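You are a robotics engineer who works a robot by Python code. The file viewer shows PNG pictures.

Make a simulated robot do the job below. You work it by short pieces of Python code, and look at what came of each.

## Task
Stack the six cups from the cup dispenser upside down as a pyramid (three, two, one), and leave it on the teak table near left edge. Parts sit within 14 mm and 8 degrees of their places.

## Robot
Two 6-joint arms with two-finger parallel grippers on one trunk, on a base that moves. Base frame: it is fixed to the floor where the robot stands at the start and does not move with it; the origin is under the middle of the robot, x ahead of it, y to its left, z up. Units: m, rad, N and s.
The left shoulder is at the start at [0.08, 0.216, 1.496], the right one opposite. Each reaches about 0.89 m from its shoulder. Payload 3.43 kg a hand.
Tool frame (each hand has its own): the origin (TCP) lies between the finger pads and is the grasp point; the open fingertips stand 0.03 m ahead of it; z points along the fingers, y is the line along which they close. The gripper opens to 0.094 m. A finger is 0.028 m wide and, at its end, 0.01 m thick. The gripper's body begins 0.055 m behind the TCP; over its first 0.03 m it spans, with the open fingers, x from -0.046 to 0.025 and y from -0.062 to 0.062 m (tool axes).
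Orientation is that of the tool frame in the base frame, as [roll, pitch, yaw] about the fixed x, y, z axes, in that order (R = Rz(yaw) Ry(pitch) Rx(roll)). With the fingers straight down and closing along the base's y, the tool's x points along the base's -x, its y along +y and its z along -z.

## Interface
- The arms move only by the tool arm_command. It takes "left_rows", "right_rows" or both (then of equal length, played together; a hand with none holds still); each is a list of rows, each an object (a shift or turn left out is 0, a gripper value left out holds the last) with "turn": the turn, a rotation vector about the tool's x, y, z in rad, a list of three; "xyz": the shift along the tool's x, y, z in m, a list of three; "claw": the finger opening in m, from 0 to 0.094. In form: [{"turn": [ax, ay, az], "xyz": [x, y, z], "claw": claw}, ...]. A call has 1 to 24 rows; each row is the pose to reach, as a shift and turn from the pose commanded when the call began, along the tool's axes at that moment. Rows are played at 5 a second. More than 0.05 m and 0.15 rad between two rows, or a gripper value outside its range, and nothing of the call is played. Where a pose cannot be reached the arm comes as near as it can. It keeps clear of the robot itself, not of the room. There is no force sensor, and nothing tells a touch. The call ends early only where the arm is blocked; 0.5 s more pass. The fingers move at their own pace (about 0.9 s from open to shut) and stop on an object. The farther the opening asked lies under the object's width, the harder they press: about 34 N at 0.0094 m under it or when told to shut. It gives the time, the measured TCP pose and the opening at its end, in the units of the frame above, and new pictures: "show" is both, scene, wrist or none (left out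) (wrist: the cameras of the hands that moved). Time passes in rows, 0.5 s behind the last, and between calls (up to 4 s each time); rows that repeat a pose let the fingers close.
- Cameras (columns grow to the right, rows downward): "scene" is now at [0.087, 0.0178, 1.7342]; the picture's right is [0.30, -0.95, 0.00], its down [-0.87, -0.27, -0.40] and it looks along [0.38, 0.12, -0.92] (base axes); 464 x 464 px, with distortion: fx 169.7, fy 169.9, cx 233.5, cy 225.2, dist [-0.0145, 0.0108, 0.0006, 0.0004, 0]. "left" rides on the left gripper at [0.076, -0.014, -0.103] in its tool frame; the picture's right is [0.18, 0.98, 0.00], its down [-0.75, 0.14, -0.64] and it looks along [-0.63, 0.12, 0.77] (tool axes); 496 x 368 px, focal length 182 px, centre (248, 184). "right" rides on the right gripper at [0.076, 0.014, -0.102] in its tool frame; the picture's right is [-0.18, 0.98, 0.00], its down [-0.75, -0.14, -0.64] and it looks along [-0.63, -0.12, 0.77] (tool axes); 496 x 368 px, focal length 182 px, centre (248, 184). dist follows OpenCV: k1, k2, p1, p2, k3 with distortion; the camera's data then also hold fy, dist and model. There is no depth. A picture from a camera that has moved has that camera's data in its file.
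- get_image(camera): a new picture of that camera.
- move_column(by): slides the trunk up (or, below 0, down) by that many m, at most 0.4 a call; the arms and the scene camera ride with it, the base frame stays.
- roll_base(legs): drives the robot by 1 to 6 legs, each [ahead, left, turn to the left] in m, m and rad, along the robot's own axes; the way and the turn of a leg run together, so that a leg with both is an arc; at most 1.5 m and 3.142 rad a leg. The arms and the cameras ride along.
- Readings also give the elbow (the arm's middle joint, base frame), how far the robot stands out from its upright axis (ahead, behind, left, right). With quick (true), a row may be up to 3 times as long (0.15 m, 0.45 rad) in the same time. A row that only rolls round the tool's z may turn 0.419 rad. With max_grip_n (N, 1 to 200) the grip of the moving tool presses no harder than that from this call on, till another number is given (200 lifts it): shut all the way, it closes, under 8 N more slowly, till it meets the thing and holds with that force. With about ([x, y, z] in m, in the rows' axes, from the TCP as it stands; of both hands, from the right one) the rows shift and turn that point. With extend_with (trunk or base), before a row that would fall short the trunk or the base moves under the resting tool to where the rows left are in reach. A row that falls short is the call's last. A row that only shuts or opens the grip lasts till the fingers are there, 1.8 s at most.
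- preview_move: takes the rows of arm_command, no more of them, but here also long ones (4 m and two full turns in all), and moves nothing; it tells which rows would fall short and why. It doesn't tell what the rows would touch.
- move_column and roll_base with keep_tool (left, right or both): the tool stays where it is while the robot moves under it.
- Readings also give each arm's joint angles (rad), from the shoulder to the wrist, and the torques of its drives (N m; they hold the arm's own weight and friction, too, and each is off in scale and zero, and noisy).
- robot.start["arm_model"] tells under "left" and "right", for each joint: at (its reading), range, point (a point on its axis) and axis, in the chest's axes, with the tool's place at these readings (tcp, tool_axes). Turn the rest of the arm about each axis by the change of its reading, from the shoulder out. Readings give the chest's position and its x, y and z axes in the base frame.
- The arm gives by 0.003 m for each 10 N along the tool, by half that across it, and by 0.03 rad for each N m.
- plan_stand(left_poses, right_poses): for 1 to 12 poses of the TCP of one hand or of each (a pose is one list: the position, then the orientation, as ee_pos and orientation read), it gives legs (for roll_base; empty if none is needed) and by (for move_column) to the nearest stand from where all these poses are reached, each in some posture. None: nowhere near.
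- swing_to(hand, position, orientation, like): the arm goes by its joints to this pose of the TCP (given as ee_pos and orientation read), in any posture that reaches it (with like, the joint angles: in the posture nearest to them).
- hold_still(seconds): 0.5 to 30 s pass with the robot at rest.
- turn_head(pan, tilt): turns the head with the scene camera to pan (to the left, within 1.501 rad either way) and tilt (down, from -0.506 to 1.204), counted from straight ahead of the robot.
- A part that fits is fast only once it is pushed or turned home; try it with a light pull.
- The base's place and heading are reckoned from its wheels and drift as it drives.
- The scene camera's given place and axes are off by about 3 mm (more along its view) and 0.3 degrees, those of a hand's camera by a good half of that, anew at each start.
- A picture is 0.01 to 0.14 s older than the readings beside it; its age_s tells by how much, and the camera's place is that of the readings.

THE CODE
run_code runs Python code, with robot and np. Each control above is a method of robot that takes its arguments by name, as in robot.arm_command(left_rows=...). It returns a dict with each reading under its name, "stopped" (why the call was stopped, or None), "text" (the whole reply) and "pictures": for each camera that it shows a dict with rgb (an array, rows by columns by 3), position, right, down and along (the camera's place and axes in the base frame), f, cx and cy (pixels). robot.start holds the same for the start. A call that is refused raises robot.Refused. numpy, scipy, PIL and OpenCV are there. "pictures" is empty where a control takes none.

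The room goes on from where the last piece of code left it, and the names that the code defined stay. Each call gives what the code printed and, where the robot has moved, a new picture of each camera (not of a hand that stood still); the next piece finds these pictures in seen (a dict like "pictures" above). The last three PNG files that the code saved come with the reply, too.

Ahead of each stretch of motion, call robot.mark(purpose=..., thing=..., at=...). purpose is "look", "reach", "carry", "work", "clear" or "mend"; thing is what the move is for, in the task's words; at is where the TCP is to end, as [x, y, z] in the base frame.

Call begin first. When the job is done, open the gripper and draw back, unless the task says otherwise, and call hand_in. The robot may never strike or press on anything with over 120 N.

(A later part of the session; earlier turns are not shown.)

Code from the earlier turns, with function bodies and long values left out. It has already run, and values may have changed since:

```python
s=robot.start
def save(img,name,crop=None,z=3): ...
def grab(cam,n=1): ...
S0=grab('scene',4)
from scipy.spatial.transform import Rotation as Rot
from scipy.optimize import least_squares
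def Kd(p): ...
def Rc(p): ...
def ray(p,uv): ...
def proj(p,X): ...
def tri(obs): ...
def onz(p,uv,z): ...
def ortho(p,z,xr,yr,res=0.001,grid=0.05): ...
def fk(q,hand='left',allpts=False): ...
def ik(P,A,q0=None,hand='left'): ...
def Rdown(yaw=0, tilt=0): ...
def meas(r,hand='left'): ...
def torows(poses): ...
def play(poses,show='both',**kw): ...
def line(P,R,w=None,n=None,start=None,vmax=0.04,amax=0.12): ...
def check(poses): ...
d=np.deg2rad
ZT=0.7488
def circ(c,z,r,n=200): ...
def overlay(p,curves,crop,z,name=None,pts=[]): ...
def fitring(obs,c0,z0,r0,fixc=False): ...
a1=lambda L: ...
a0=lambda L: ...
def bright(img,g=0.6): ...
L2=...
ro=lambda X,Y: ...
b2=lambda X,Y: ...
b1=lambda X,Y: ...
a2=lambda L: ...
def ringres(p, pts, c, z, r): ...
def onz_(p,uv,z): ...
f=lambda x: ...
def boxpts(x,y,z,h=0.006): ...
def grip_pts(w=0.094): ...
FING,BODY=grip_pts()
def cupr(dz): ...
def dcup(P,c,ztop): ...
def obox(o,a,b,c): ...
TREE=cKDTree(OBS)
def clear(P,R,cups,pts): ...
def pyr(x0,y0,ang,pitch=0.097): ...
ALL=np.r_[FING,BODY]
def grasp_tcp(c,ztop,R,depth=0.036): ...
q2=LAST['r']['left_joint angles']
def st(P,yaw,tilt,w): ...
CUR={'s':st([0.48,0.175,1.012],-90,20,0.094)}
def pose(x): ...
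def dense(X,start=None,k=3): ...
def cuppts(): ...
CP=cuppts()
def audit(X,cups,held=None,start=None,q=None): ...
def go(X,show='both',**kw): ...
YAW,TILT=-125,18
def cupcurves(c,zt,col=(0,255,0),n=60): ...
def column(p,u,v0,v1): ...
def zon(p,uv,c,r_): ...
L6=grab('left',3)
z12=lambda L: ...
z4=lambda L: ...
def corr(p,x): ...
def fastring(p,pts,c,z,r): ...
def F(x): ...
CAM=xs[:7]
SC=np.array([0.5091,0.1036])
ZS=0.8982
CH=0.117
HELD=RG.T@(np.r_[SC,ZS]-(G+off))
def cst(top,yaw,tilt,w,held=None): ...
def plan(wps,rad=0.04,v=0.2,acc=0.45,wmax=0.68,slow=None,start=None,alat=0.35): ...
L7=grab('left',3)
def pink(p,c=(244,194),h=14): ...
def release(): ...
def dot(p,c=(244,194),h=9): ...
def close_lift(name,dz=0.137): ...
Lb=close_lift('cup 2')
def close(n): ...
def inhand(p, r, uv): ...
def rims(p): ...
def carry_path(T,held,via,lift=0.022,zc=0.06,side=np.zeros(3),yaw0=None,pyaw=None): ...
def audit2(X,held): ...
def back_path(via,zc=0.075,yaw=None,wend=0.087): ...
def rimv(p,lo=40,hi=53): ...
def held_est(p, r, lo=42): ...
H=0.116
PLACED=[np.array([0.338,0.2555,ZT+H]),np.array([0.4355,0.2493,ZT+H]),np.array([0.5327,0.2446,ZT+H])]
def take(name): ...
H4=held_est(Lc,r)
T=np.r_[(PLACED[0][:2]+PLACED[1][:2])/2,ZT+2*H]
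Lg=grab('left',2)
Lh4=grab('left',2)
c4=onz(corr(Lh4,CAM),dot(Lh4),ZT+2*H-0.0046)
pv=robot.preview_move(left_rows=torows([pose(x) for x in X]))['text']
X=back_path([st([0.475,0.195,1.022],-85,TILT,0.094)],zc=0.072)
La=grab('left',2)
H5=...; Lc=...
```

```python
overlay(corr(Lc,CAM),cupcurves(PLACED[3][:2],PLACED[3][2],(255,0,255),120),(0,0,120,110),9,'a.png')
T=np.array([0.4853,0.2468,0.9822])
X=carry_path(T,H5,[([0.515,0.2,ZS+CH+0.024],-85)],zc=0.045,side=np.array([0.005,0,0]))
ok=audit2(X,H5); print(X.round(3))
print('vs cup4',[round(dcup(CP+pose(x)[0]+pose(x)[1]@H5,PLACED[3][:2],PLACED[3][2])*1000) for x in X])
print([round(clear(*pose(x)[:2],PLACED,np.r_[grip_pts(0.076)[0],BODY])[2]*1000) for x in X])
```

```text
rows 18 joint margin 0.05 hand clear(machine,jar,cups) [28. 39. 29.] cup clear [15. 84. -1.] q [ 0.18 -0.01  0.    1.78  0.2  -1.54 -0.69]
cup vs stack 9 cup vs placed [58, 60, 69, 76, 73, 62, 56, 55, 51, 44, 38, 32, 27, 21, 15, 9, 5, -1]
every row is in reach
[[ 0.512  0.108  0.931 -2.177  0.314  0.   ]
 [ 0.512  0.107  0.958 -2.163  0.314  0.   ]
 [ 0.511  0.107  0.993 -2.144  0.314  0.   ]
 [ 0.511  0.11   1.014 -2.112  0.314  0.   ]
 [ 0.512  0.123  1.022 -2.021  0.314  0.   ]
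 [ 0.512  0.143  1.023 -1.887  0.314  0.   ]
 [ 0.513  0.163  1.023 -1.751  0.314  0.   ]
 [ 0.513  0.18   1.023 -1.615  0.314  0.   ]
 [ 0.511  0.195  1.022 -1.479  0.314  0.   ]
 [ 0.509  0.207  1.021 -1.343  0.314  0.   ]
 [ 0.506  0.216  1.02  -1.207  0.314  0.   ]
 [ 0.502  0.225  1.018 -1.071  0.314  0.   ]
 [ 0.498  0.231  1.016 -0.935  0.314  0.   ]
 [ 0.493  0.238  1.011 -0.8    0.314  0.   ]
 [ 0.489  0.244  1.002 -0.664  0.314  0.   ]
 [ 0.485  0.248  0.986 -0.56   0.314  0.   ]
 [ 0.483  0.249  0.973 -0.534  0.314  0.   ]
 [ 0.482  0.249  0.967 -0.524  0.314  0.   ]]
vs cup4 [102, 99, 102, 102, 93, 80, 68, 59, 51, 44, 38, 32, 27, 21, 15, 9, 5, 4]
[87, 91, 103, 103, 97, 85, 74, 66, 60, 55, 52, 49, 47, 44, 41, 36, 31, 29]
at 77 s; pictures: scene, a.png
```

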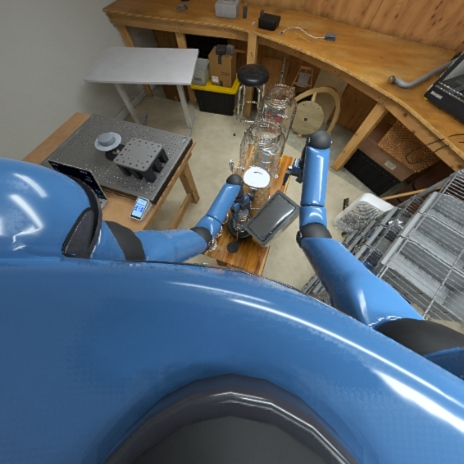

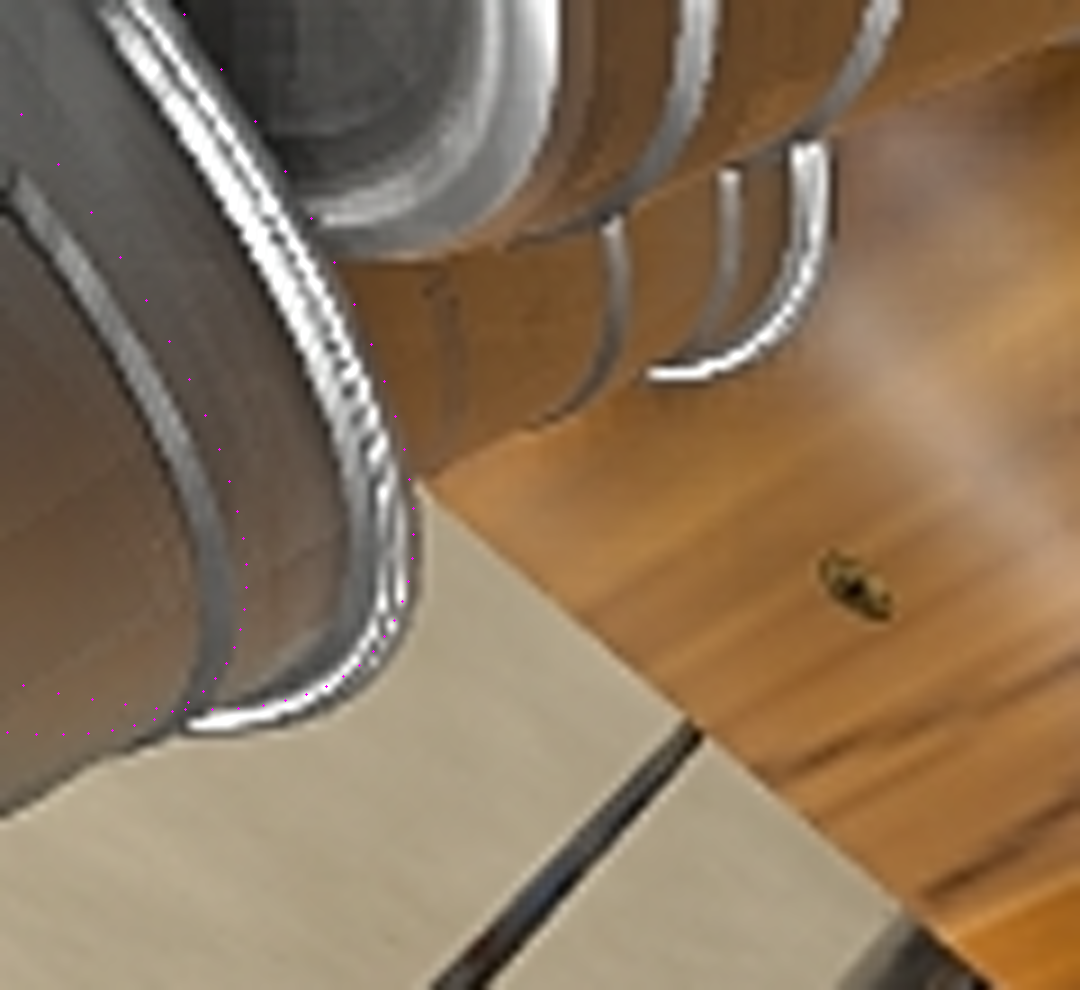

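```python
robot.mark(purpose='carry',thing='cup 5 (second row, far)',at=X[-1,:3].tolist())
r=go(X)
Lg=grab('left',2); print(dot(Lg))
overlay(corr(Lg,CAM),cupcurves(T[:2],T[2])+[(circ(c_[:2],c_[2],0.0312,120),(255,0,255)) for c_ in PLACED[1:]],(60,0,400,260),4,'a.png');
```

```text
t 80.6 stopped None P [0.4826 0.2482 0.967 ] err mm [ 0.4 -0.5  0.2] rot err [ 0.0027 -0.0002 -0.0022] w 0.0756 q [0.18, -0.007, 0.0, 1.785, 0.197, -1.536, -0.689] chest [0.0009, 0.0008, 1.4953]
[244.46 192.21]
at 81 s; pictures: scene, left, a.png
```

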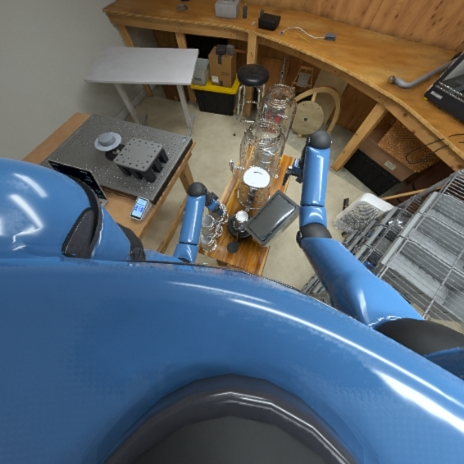

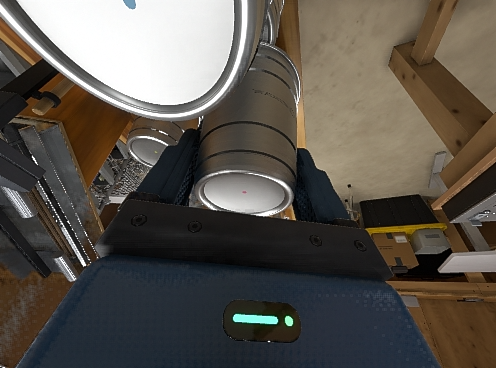

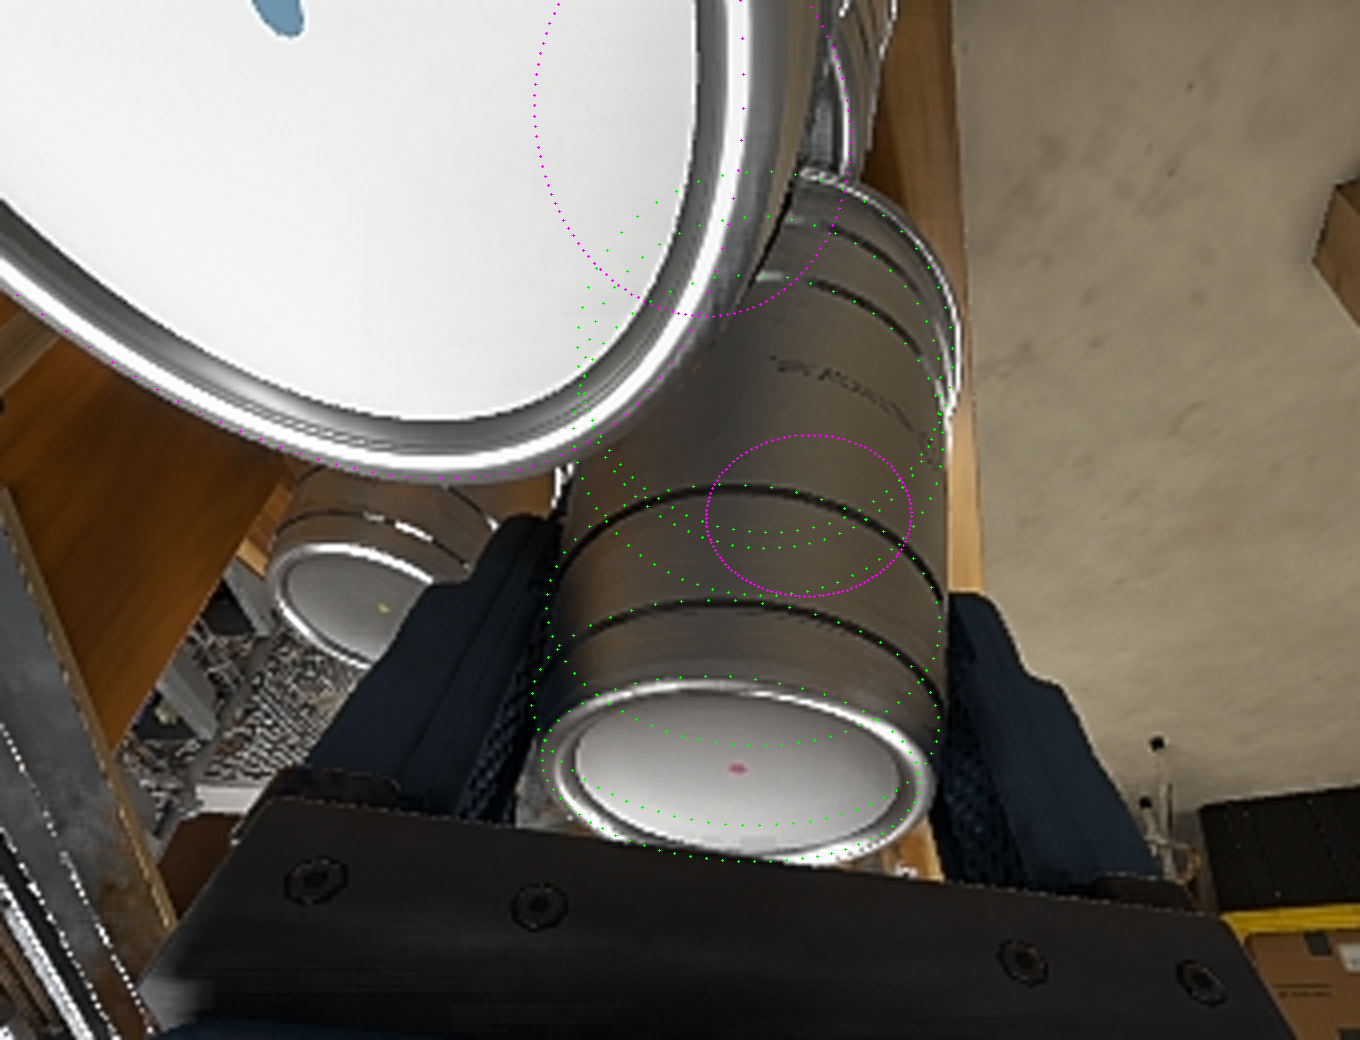

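```python
robot.mark(purpose='clear',thing='cup 5',at=CUR['s'][:3].tolist())
r=release(); Lh5=grab('left',2); print('after release',dot(Lh5))
o,v=ray(corr(Lg,CAM),dot(Lg,(156,152),4)); t=((SC-o[:2])@v[:2])/(v[:2]@v[:2]); print('cup 6 dot',(o+t*v).round(4))
print('c5',onz(corr(Lh5,CAM),dot(Lh5),0.9825-0.0046))
overlay(corr(Lh5,CAM),cupcurves(T[:2],T[2])+[(circ(c_[:2],c_[2],0.0312,120),(255,0,255)) for c_ in PLACED[1:]],(60,0,400,260),3,'a.png');
PLACED.append(np.array([0.4856,0.2466,0.9825]))
Z6=0.887
for yaw in (-125,-130,-135,-140):
    for tilt in (18,21,24):
        R=Rdown(d(yaw),d(tilt))
        res=[clear(grasp_tcp(SC,zt,R),R,PLACED,ALL) for zt in (Z6,0.92,0.95,1.0)]
        Rp=Rdown(d(-20),d(tilt)); q,_=ik(grasp_tcp([0.437,0.2494],1.0992+0.02,Rp),Rp,q2)
        print(yaw,tilt,(np.min(res,0)*1000).round(0),'q5 at top',q[5].round(2))
```

```text
t 81.4 stopped None P [0.4828 0.2483 0.9672] err mm [ 0.6 -0.4  0.4] rot err [ 0.0037  0.0015 -0.0022] w 0.0937 q [0.18, -0.007, 0.0, 1.785, 0.197, -1.538, -0.689] chest [0.0008, 0.0009, 1.4953]
after release [245.31 192.08]
cup 6 dot [0.5111 0.1049 0.8816]
c5 [0.4868 0.248  0.9779]
-125 18 [30. 39. 14.] q5 at top -1.96
-125 21 [35. 38. 12.] q5 at top -1.9
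-125 24 [40. 37. 10.] q5 at top -1.85
-130 18 [28. 31. 20.] q5 at top -1.96
-130 21 [33. 28. 18.] q5 at top -1.9
-130 24 [37. 26. 17.] q5 at top -1.85
-135 18 [25. 23. 24.] q5 at top -1.96
-135 21 [30. 19. 22.] q5 at top -1.9
-135 24 [32. 16. 20.] q5 at top -1.85
-140 18 [22. 17. 27.] q5 at top -1.96
-140 21 [27. 12. 26.] q5 at top -1.9
-140 24 [28.  7. 25.] q5 at top -1.85
at 81 s; pictures: scene, left, a.png
```

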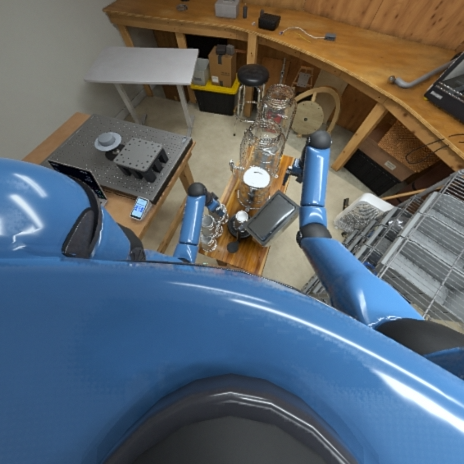

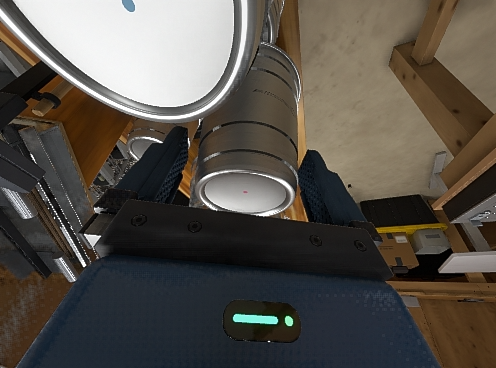

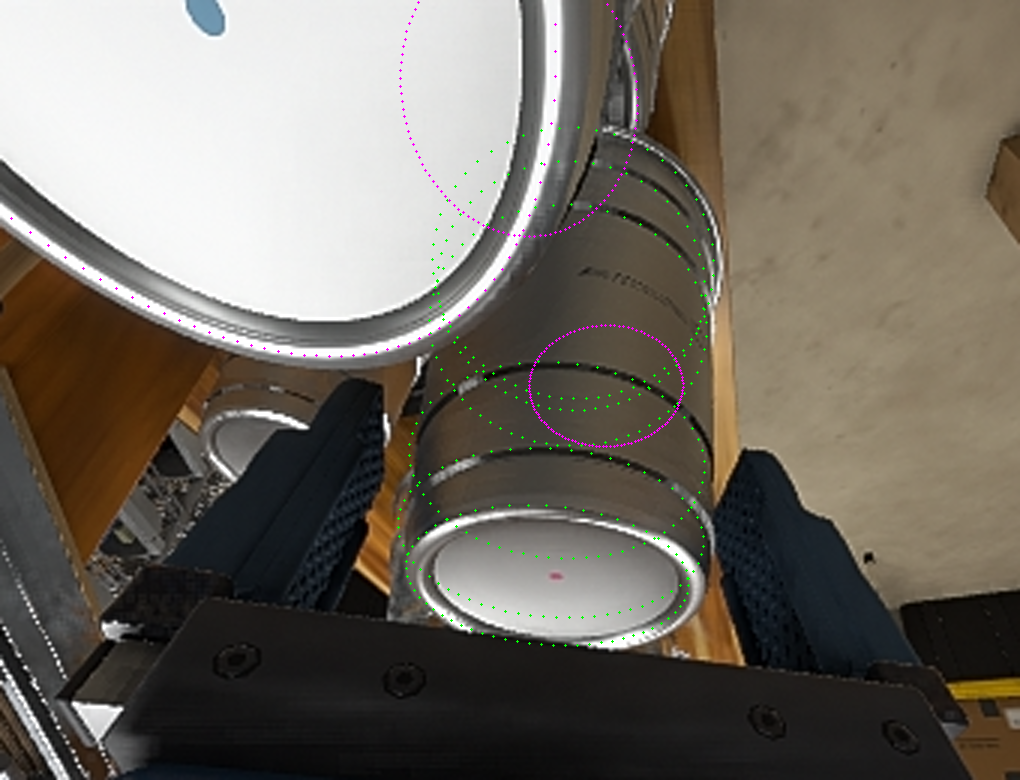

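```python
o2=lambda X,Y:(0.75-Y*0.0005,0.36-X*0.0005)
ringp=np.array([o2(338,20),o2(370,95),o2(430,155),o2(500,187),o2(590,193),o2(670,162),o2(720,112)])
rr=least_squares(lambda x:np.linalg.norm(ringp-x[:2],axis=1)-x[2],[0.76,0.09,0.11]).x; print('stand ring on table plane',rr)
JC=np.array([0.762,0.091])
cur=[(circ(JC,z,0.11,150),(0,255,0)) for z in (0.95,1.0,1.05,1.1,1.15)]+[(circ(JC,0.753,0.108,150),(255,0,0))]
overlay(Lb,cur,(340,0,496,300),4,'a.png'); overlay(L2,cur,(300,30,496,368),3.5,'b.png'); overlay(S0,cur+[(circ(JC,z,0.11,100),(0,255,0)) for z in (1.2,)],(220,100,300,220),9,'c.png');
```

```text
stand ring on table plane [0.76150453 0.08388439 0.10870683]
at 81 s; pictures: a.png, b.png, c.png
```

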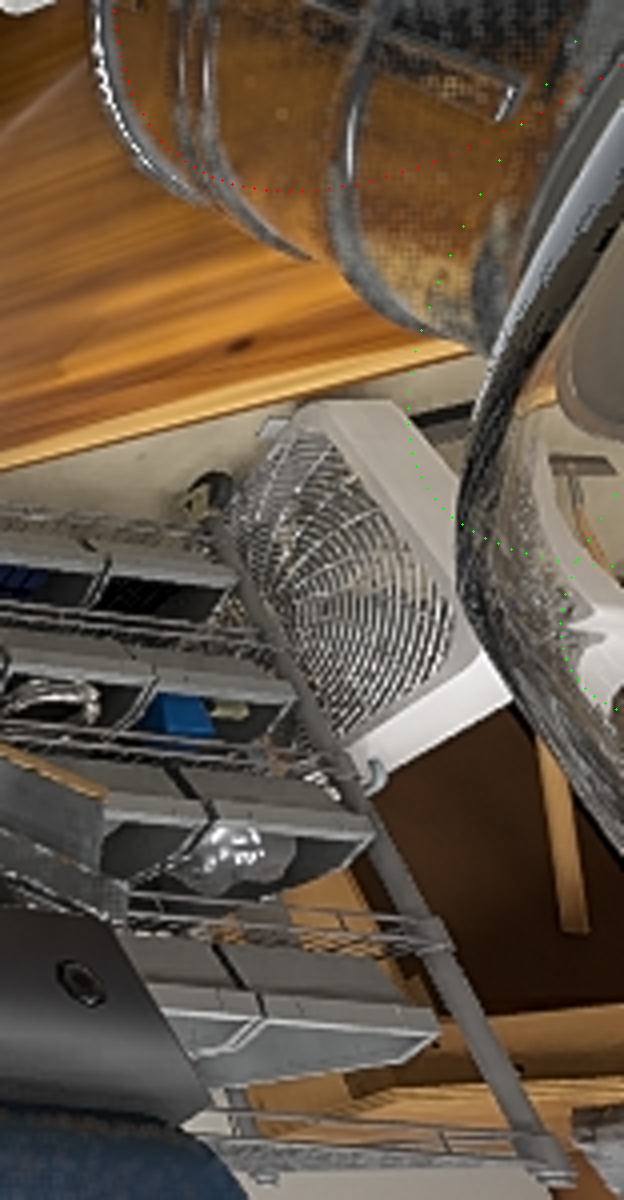

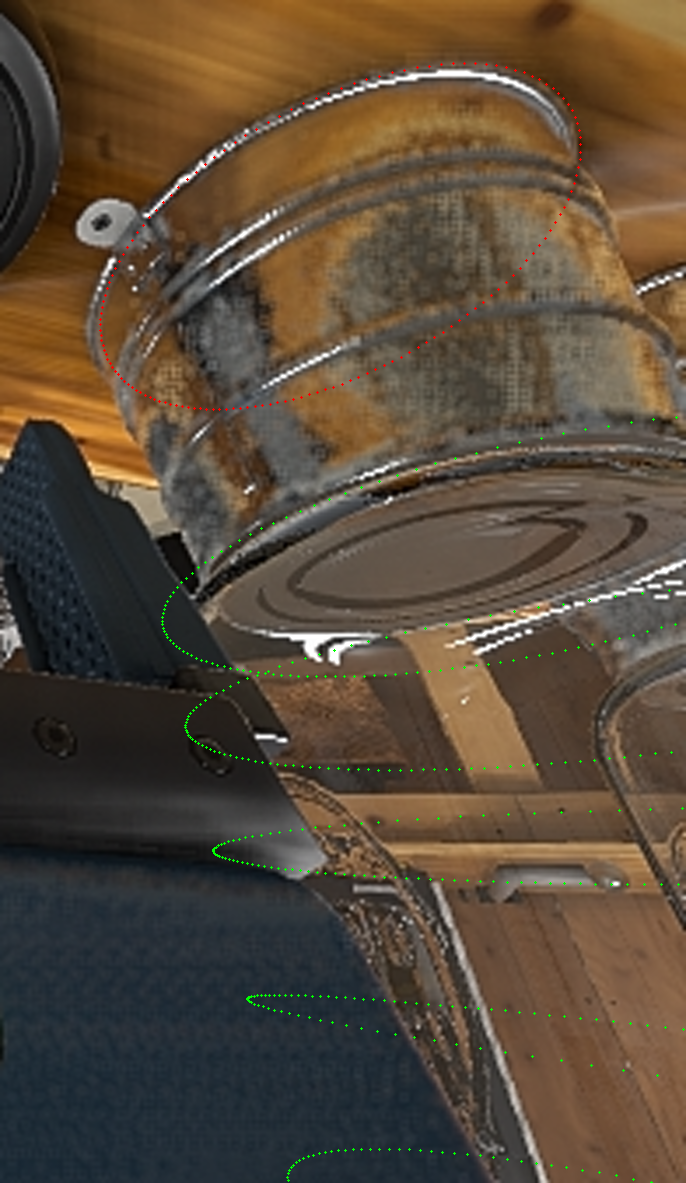

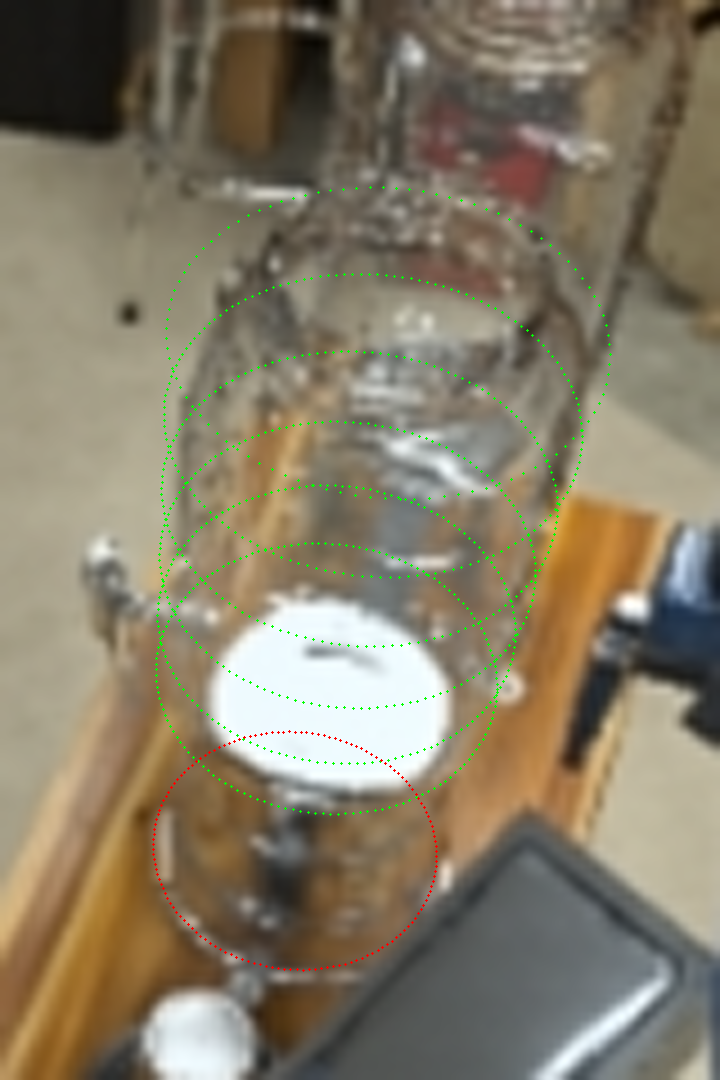

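```python
JAR=np.array([0.762,0.085])
def clear(P,R,cups,pts):
    W=pts@R.T+P
    return TREE.query(W)[0].min(),(np.linalg.norm(W[:,:2]-JAR,axis=1)-0.105).min(),min([dcup(W,c[:2],c[2]) for c in cups]+[9])
Y6,T6=-140,22; R6=Rdown(d(Y6),d(T6)); top6=np.r_[SC,Z6]
f6=-R6[:,0].copy(); f6[2]=0; f6/=np.linalg.norm(f6)
HELD6=R6.T@(top6-(grasp_tcp(SC,Z6,R6)+f6*0.001)); print(HELD6,HELD)
up=CUR['s'].copy(); up[2]+=0.072; up[3]+=d(-3)
X=plan([up,st([0.515,0.16,1.02],-95,20,0.094),cst(top6+[0.002,0.001,0.11],Y6+6,T6,0.094,HELD6),cst(top6,Y6,T6,0.087,HELD6)],rad=[0.025,0.05,0.03],v=0.2,slow=(0.015,0.09))
qg=audit(X,PLACED+[top6])
print([round(clear(*pose(x)[:2],PLACED,ALL)[2]*1000) for x in X])
pv=robot.preview_move(left_rows=torows([pose(x) for x in X]))['text']; print(pv); print(X.round(3))
TT=np.r_[(PLACED[3][:2]+PLACED[4][:2])/2,0.9825+0.1168]; print(TT)
def carry6(held,start=None):
    w=[cst(top6+[0,0,0.118],Y6+3,T6,0,held),cst([0.52,0.135,1.035],-85,T6,0,held),cst([0.51,0.15,TT[2]+0.026],-38,T6,0,held),cst(TT+[0,0,0.03],-21,T6,0,held),cst(TT,-20,T6,0,held)]
    return plan(w,rad=[0.02,0.04,0.035,0.022],v=0.19,slow=(0.01,0.045),start=start)
s6=X[-1].copy(); s6[5]=0
XC=carry6(HELD6,s6)
audit(XC,PLACED,HELD6,start=s6,q=qg)
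print([round(min(dcup(CP+pose(x)[0]+pose(x)[1]@HELD6,c_[:2],c_[2]) for c_ in PLACED)*1000) for x in XC])
print([round(clear(*pose(x)[:2],PLACED,ALL)[2]*1000) for x in XC]); print(XC.round(3))
```

```text
[-1.25586535e-02  5.35852069e-17 -1.17532254e-02] [-9.87404385e-03 -4.12126102e-05 -1.42215621e-02]
rows 20 joint margin 0.10 hand clear(machine,jar,cups) [28. 30.  5.] cup clear  q [-0.12  0.5   0.    0.76  0.28 -1.53 -2.37]
[9, 11, 17, 20, 20, 21, 27, 38, 42, 44, 46, 47, 47, 46, 45, 42, 32, 27, 26, 26]
every row is in reach
[[ 0.482  0.249  0.976 -0.53   0.314  0.094]
 [ 0.482  0.249  1.002 -0.549  0.314  0.094]
 [ 0.483  0.247  1.026 -0.589  0.315  0.094]
 [ 0.486  0.239  1.034 -0.695  0.318  0.094]
 [ 0.49   0.228  1.034 -0.83   0.322  0.094]
 [ 0.494  0.217  1.032 -0.965  0.327  0.094]
 [ 0.498  0.206  1.03  -1.1    0.331  0.094]
 [ 0.502  0.195  1.027 -1.236  0.336  0.094]
 [ 0.506  0.184  1.024 -1.371  0.34   0.094]
 [ 0.509  0.173  1.021 -1.506  0.345  0.094]
 [ 0.512  0.162  1.016 -1.641  0.35   0.094]
 [ 0.514  0.152  1.011 -1.777  0.356  0.094]
 [ 0.515  0.141  1.005 -1.912  0.362  0.094]
 [ 0.516  0.131  0.998 -2.047  0.369  0.094]
 [ 0.516  0.122  0.988 -2.182  0.376  0.094]
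 [ 0.516  0.112  0.97  -2.314  0.382  0.093]
 [ 0.516  0.109  0.939 -2.379  0.384  0.091]
 [ 0.515  0.109  0.902 -2.414  0.384  0.089]
 [ 0.515  0.108  0.88  -2.435  0.384  0.088]
 [ 0.515  0.108  0.871 -2.443  0.384  0.087]]
[0.43705 0.2494  1.0993 ]
rows 23 joint margin 0.09 hand clear(machine,jar,cups) [27. 30. 26.] cup clear [16. 97. -1.] q [ 0.22 -0.11  0.    2.26  0.21 -1.82 -0.48]
[54, 57, 55, 53, 51, 48, 45, 41, 38, 35, 32, 29, 28, 26, 25, 22, 23, 26, 28, 27, 18, 5, -1]
[26, 28, 34, 46, 50, 53, 57, 62, 67, 72, 78, 84, 84, 84, 87, 91, 94, 96, 97, 98, 90, 77, 70]
[[ 0.515  0.108  0.88  -2.44   0.384  0.   ]
 [ 0.515  0.108  0.907 -2.428  0.384  0.   ]
 [ 0.514  0.108  0.944 -2.411  0.384  0.   ]
 [ 0.514  0.109  0.976 -2.386  0.384  0.   ]
 [ 0.515  0.113  0.99  -2.265  0.384  0.   ]
 [ 0.516  0.118  0.997 -2.131  0.384  0.   ]
 [ 0.517  0.123  1.002 -1.996  0.384  0.   ]
 [ 0.517  0.128  1.007 -1.861  0.384  0.   ]
 [ 0.518  0.133  1.013 -1.726  0.384  0.   ]
 [ 0.517  0.137  1.02  -1.592  0.384  0.   ]
 [ 0.517  0.141  1.029 -1.457  0.384  0.   ]
 [ 0.516  0.144  1.04  -1.322  0.384  0.   ]
 [ 0.514  0.147  1.052 -1.187  0.384  0.   ]
 [ 0.511  0.149  1.067 -1.052  0.384  0.   ]
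 [ 0.509  0.151  1.082 -0.918  0.384  0.   ]
 [ 0.504  0.156  1.095 -0.783  0.384  0.   ]
 [ 0.494  0.168  1.107 -0.649  0.384  0.   ]
 [ 0.477  0.191  1.111 -0.552  0.384  0.   ]
 [ 0.454  0.221  1.112 -0.462  0.384  0.   ]
 [ 0.438  0.241  1.112 -0.399  0.384  0.   ]
 [ 0.432  0.25   1.103 -0.365  0.384  0.   ]
 [ 0.43   0.252  1.09  -0.353  0.384  0.   ]
 [ 0.43   0.252  1.084 -0.349  0.384  0.   ]]
at 81 s; pictures: scene
```

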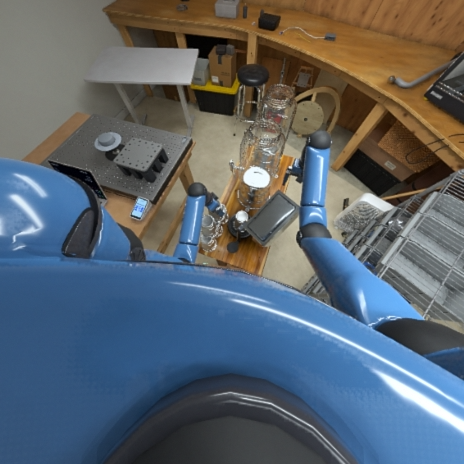

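```python
robot.mark(purpose='reach',thing='cup 6 in the cup dispenser',at=X[-1,:3].tolist())
r=go(X,max_grip_n=4.5); La=grab('left',2); rA=r
q=corr(La,CAM); e=proj(q,top6-[0,0,0.0046])[0]; print('dot',dot(La,tuple(e.astype(int))),'expected',e,rims(La))
overlay(q,cupcurves(SC,Z6),(100,0,400,230),4,'a.png');
```

```text
t 86.3 stopped None P [0.5141 0.1078 0.8713] err mm [-0.5 -0.5 -0.1] rot err [ 0.004   0.0047 -0.0006] w 0.0889 q [-0.12, 0.504, 0.0, 0.747, 0.276, -1.525, -2.372] chest [0.0009, 0.0008, 1.4953]
dot [243.71 194.07] expected [244.23334536 195.29016052] [(36, 254)]
at 86 s; pictures: scene, left, a.png
```

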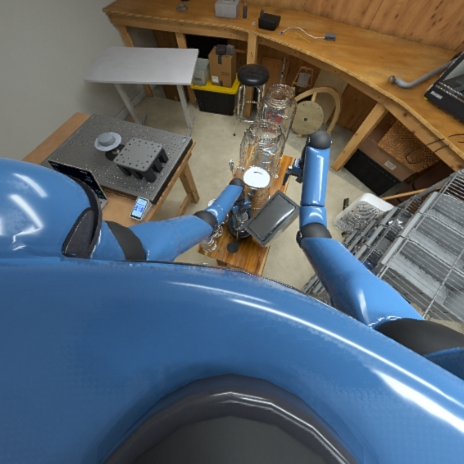

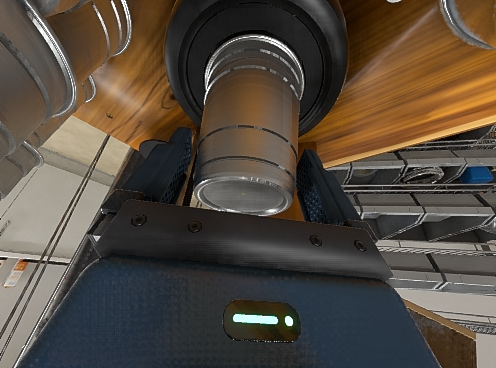

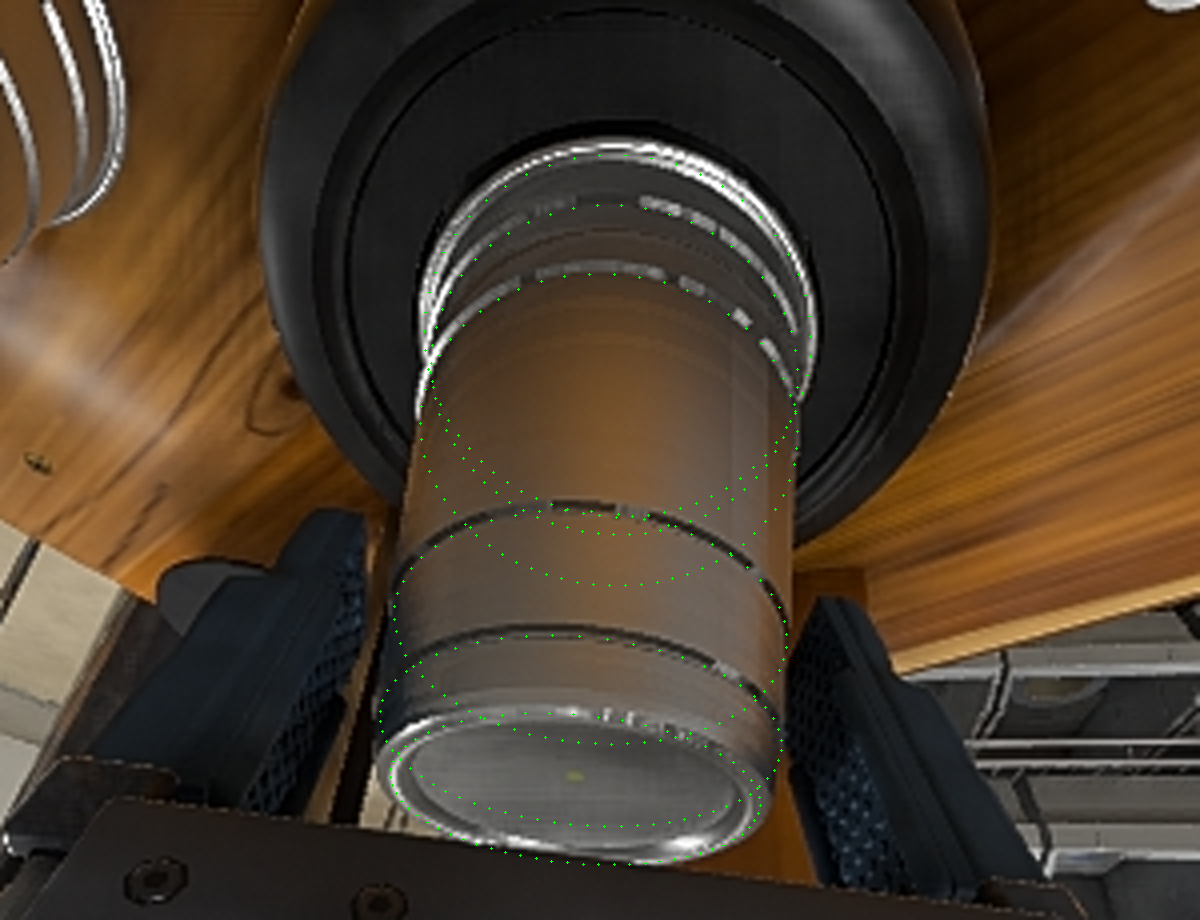

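```python
r=close(6)
y=CUR['s'].copy(); y[2]+=0.04
robot.mark(purpose='carry',thing='cup 6',at=y[:3].tolist())
r=go(plan([y],v=0.07,acc=0.12))
Lc=grab('left',2); print(dot(Lc),rims(Lc))
P,R=meas(r); q=corr(Lc,CAM); top=P+R@HELD6
def model(x):
    fw,up,tl=x
    a=top+f6*(fw-tl*0.035)+[0,0,up-0.0046]; b=top+f6*(fw+tl*0.075-0.0465)+[0,0,up-0.1146-tl*0.0465]
    return proj(q,[a,b])[:,1]
# bias of this model, from cup 1 standing upright in the grip (L7)
q7=corr(L7,CAM); P7=np.array([0.3336,0.2557,0.8494]); R7=Rot.from_rotvec([0.002,-0.0033,-0.0029]).as_matrix()@Rdown(d(-30),d(18)); t7=P7+R7@HELD; f7=np.array([np.cos(d(30)),-np.sin(d(30)),0])
bias=np.array([193.9,45.6])-proj(q7,[t7-[0,0,.0046],t7-f7*.0465-[0,0,.1146]])[:,1]; print('bias',bias)
obs=np.array([dot(Lc)[1],rimv(Lc,32,42)])-bias
x=least_squares(lambda x:np.r_[(model(x)-obs)/0.3,x[0]/0.001,x[1]/0.004,x[2]/0.01],[0,0,0],x_scale=0.001).x
print('fwd, up mm, tilt deg',(x[:2]*1000).round(1),np.rad2deg(x[2]).round(2))
H6=HELD6+R.T@(f6*(x[0]+x[2]*0.08)+[0,0,x[1]-abs(x[2])*0.02]); print(H6)
overlay(q,cupcurves((P+R@H6)[:2],(P+R@H6)[2]),(100,0,400,230),4,'a.png');
```

```text
t 87.6 stopped None P [0.5141 0.1083 0.8716] err mm [-0.5  0.   0.2] rot err [ 0.004   0.0047 -0.0006] w 0.0753 q [-0.119, 0.506, 0.0, 0.745, 0.276, -1.527, -2.374] chest [0.0008, 0.0008, 1.4953]
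t 89.1 stopped None P [0.5163 0.1083 0.9106] err mm [ 1.7  0.  -0.8] rot err [ 0.004   0.0047 -0.0006] w 0.0749 q [-0.119, 0.445, 0.0, 0.981, 0.278, -1.695, -2.327] chest [0.0009, 0.0008, 1.4953]
[243.78 194.73] [(37, 255)]
bias [-0.35197716 -1.03908095]
fwd, up mm, tilt deg [-1.1  3. ] -0.55
[-1.18564185e-02 -1.81964954e-05 -1.50484642e-02]
at 89 s; pictures: scene, left, a.png
```

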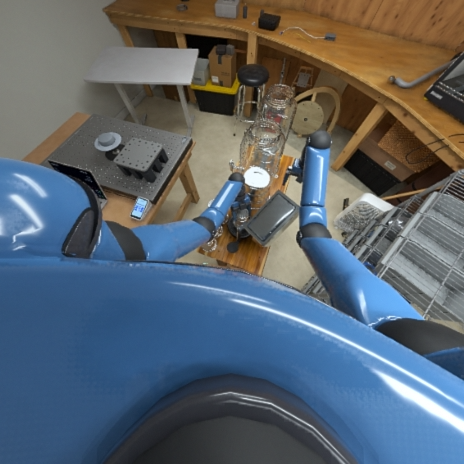

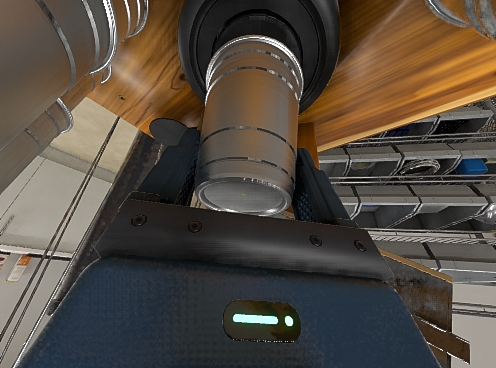

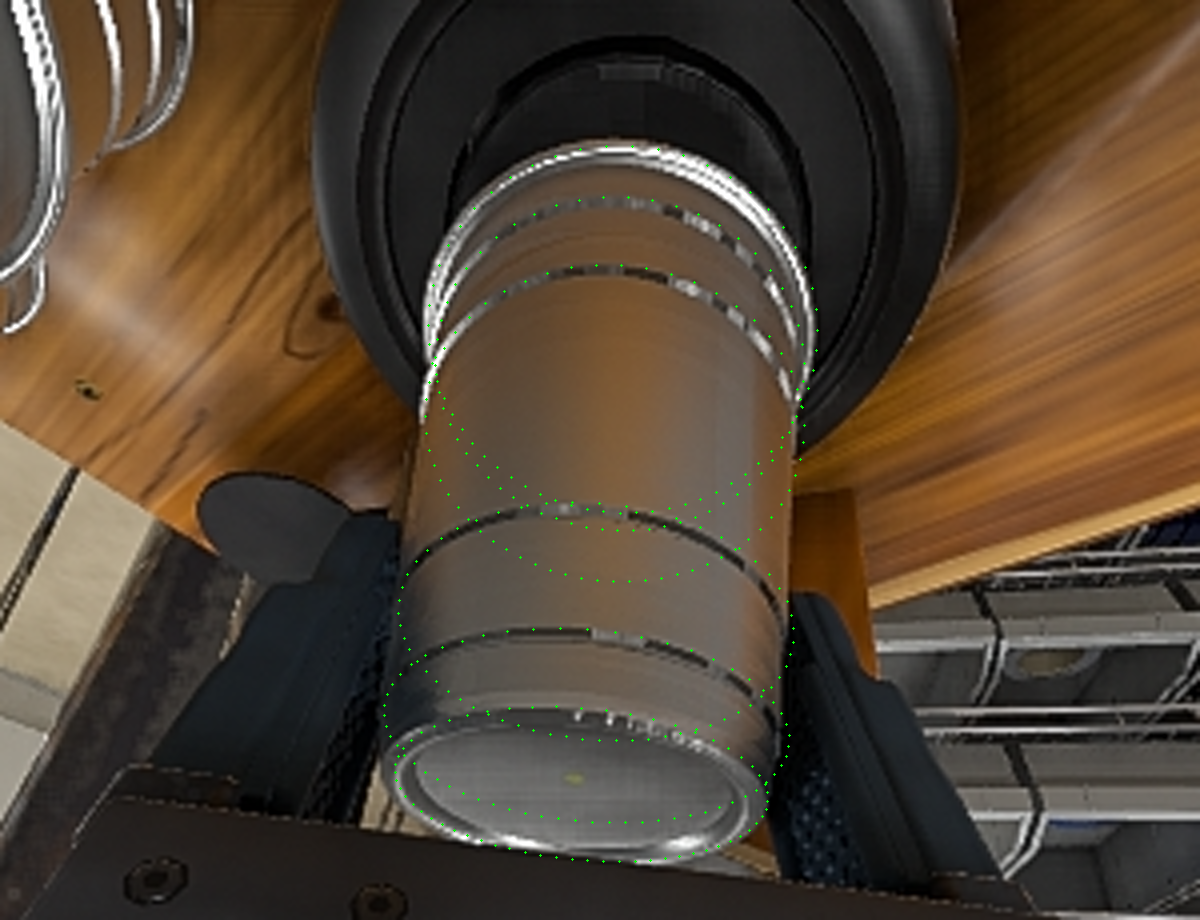

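```python
p0=s['pictures']['left']; P0,Rt0=meas(s)
MR=Rt0.T@Rc(p0); MP=Rt0.T@(p0['position']-P0); print(MP.round(4),MR.round(3))
def toolcam():
    q={'position':MP,'right':MR[:,0],'down':MR[:,1],'along':MR[:,2],'f':182.,'cx':248.,'cy':184.}
    return corr(q,CAM)
TC=toolcam()
def feats(held,tilt,x=(0,0,0)):
    R=Rdown(0,d(tilt)); f=R.T@[1,0,0]; u=R.T@[0,0,1]; fw,up,tl=x; out=[]
    for dz,r_ in [(0.0046,0),(.0101,.035),(.0316,.0369),(.0839,.0417),(.1146,.0465)]:
        out.append(held+f*(fw+tl*(dz-0.04)-r_)+u*(up-dz-tl*r_))
    return proj(TC,out)[:,1]
def darkv(p,v0,cols,h=4):
    c=p['rgb'][int(v0)-h:int(v0)+h+1,cols[0]:cols[1]].astype(float).mean((1,2)); w=np.abs(c-np.linspace(c[0],c[-1],len(c))); w=np.clip(w-0.3*w.max(),0,None)
    return int(v0)-h+0.5+(w@np.arange(len(c)))/w.sum()
def obsf(p,pred,lo,hi): return np.array([dot(p)[1],darkv(p,pred[1],(238,246)),darkv(p,pred[2],(240,248)),darkv(p,pred[3],(246,254)),rimv(p,lo,hi)])
pr=feats(HELD,18); o1=np.mean([obsf(p,pr,42,50) for p in (L6,L7)],0); b=o1-pr; print('pred',pr.round(1),'bias',b.round(1))
pr6=feats(HELD6,T6); o6=obsf(Lc,pr6,32,42); print(pr6.round(1),o6.round(1))
sl=least_squares(lambda x:np.r_[(feats(HELD6,T6,x)+b-o6)/0.4,x[0]/0.0015,x[1]/0.003,x[2]/0.012],[0,0,0],x_scale=0.001); x=sl.x
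print('fwd, up mm, tilt deg',(x[:2]*1000).round(1),np.rad2deg(x[2]).round(2),sl.fun.round(1))
Rr=Rdown(0,d(T6)); H6=HELD6+Rr.T@np.array([x[0]+x[2]*0.077,0,x[1]-abs(x[2])*0.02]); print(H6)
XC=carry6(H6)
audit(XC,PLACED,H6)
print([round(min(dcup(CP+pose(x)[0]+pose(x)[1]@H6,c_[:2],c_[2]) for c_ in PLACED)*1000) for x in XC])
print(robot.preview_move(left_rows=torows([pose(x) for x in XC]))['text'])
```

```text
[ 0.0772 -0.0128 -0.1032] [[ 0.183 -0.753 -0.632]
 [ 0.983  0.141  0.117]
 [ 0.001 -0.642  0.766]]
pred [193.  154.  125.1  72.3  46.5] bias [ 0.9 -0.1  0.3 -0.3 -0.9]
[193.2 158.4 127.9  70.   40.9] [194.7 158.3 128.   67.6  37.4]
fwd, up mm, tilt deg [-1.8  1.1] -0.41 [-0.3  0.6 -0.8  0.6  0.  -1.2  0.4 -0.6]
[-1.07422614e-02  5.35852069e-17 -1.35007621e-02]
rows 22 joint margin 0.09 hand clear(machine,jar,cups) [26. 30. 29.] cup clear [17. 97. -1.] q [ 0.21 -0.1   0.    2.25  0.21 -1.81 -0.48]
[56, 54, 53, 51, 48, 44, 41, 37, 34, 32, 29, 27, 26, 25, 22, 23, 26, 28, 27, 18, 5, -1]
every row is in reach
at 89 s; pictures: scene
```

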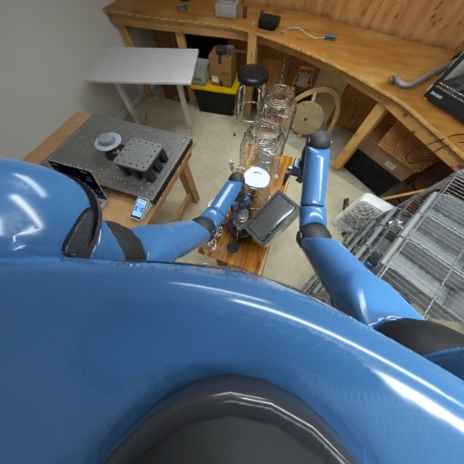

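```python
robot.mark(purpose='carry',thing='cup 6 (top of the pyramid)',at=XC[-1,:3].tolist())
r=go(XC,max_grip_n=4.5)
Lg=grab('left',2); print(dot(Lg),rimv(Lg,32,42))
overlay(corr(Lg,CAM),cupcurves(TT[:2],TT[2])+[(circ(c_[:2],c_[2],0.0312,120),(255,0,255)) for c_ in PLACED[3:]],(100,0,400,230),4,'a.png');
```

```text
t 93.9 stopped None P [0.4324 0.2512 1.0842] err mm [-0.   0.1  1.4] rot err [ 0.0007 -0.0024  0.0011] w 0.0752 q [0.216, -0.101, 0.0, 2.25, 0.209, -1.813, -0.48] chest [0.0004, 0.0008, 1.4954]
[244.04 194.9 ] 36.954822811546585
at 94 s; pictures: scene, left, a.png
```

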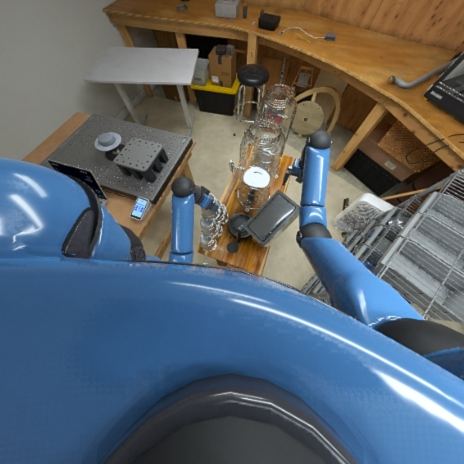

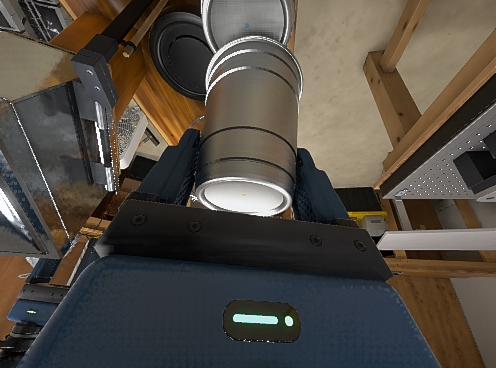

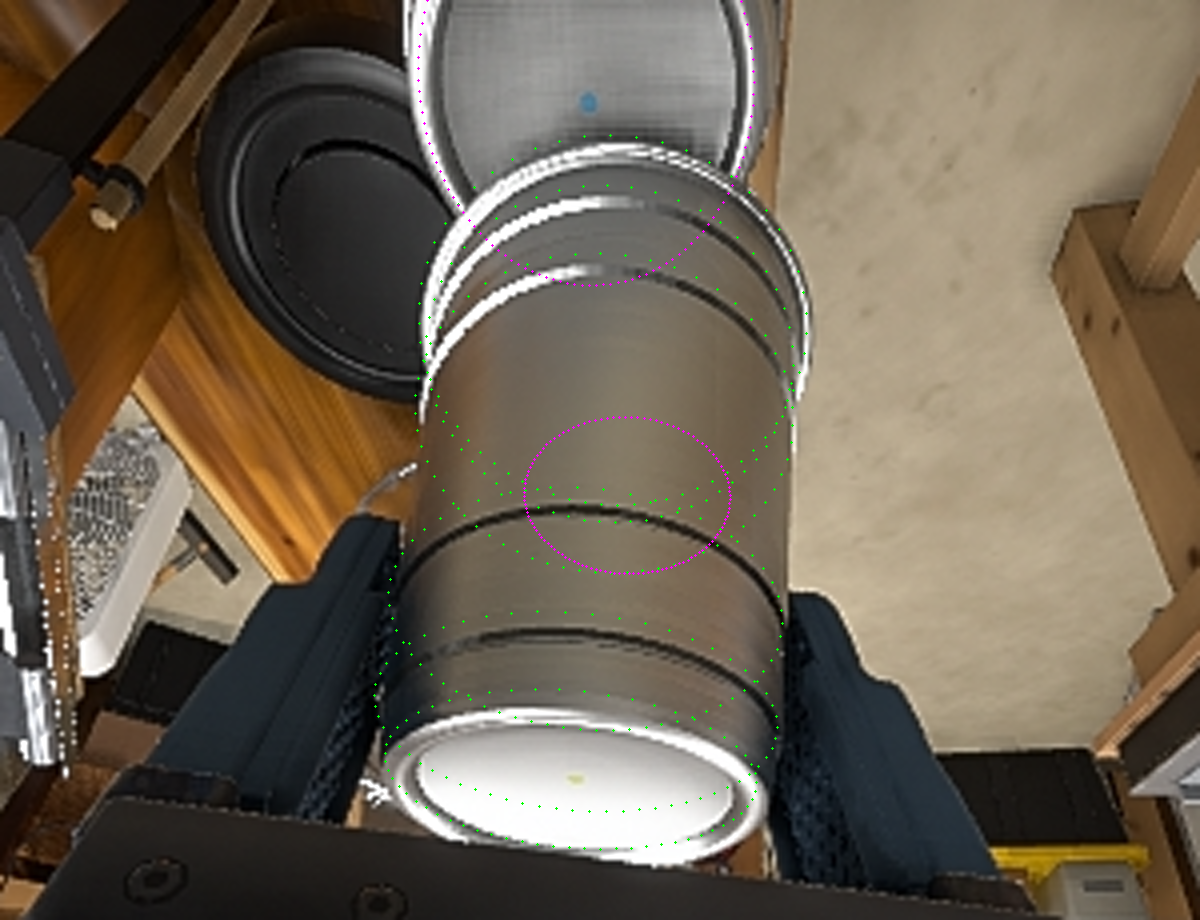

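```python
robot.mark(purpose='clear',thing='cup 6',at=CUR['s'][:3].tolist())
r=release(); Lh6=grab('left',2); print('after release',dot(Lh6),rimv(Lh6,32,42))
overlay(corr(Lh6,CAM),cupcurves(TT[:2],TT[2])+[(circ(c_[:2],c_[2],0.0312,120),(255,0,255)) for c_ in PLACED[3:]],(100,0,400,230),4,'a.png');
PLACED.append(TT+[0.001,0,0.001])
c0=CUR['s'].copy(); fw=np.array([np.cos(c0[3]),np.sin(c0[3]),0])
w1=c0.copy(); w1[:3]+=-fw*0.04+[0,0,0.048]; w1[4]=d(33)
XE=plan([w1,st([0.355,0.36,1.135],-52,38,0.094)],rad=0.025,v=0.17,acc=0.35)
audit(XE,PLACED)
print([round(clear(*pose(x)[:2],PLACED,ALL)[2]*1000) for x in XE])
print(robot.preview_move(left_rows=torows([pose(x) for x in XE]))['text'])
print(fk(ik(*pose(XE[-1])[:2],r['left_joint angles'])[0],allpts=True)[2].round(3))
```

```text
t 94.6 stopped None P [0.4324 0.2496 1.0817] err mm [-0.  -1.5 -1.1] rot err [-0.0014  0.0005  0.0009] w 0.0941 q [0.216, -0.103, 0.0, 2.246, 0.209, -1.808, -0.48] chest [0.001, 0.0009, 1.4953]
after release [243.72 196.94] 38.04724409448819
rows 9 joint margin -0.19 hand clear(machine,jar,cups) [123. 237.   8.] cup clear  q [ 0.89  0.    0.    2.22  0.84 -2.2  -1.28]
[9, 10, 15, 21, 30, 47, 68, 82, 87]
left hand would fall short: row 7, 8, 9 (row 7: joint 5 at its end (1 is at the shoulder); short by 0.023 m and 0.122 rad; no clear posture reaches the last pose from here; it does with the base -0.071 m ahead and 0.071 to the left; it does with the tool turned by [0.122, -0.157, 0.157] rad about the base axes; with extend_with the robot looks for a place from which the rows are in reach)
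[[0.08  0.216 1.597]
 [0.08  0.216 1.496]
 [0.081 0.217 1.387]
 [0.104 0.246 1.133]
 [0.169 0.326 1.165]
 [0.277 0.46  1.297]
 [0.304 0.426 1.241]]
at 95 s; pictures: scene, left, a.png
```

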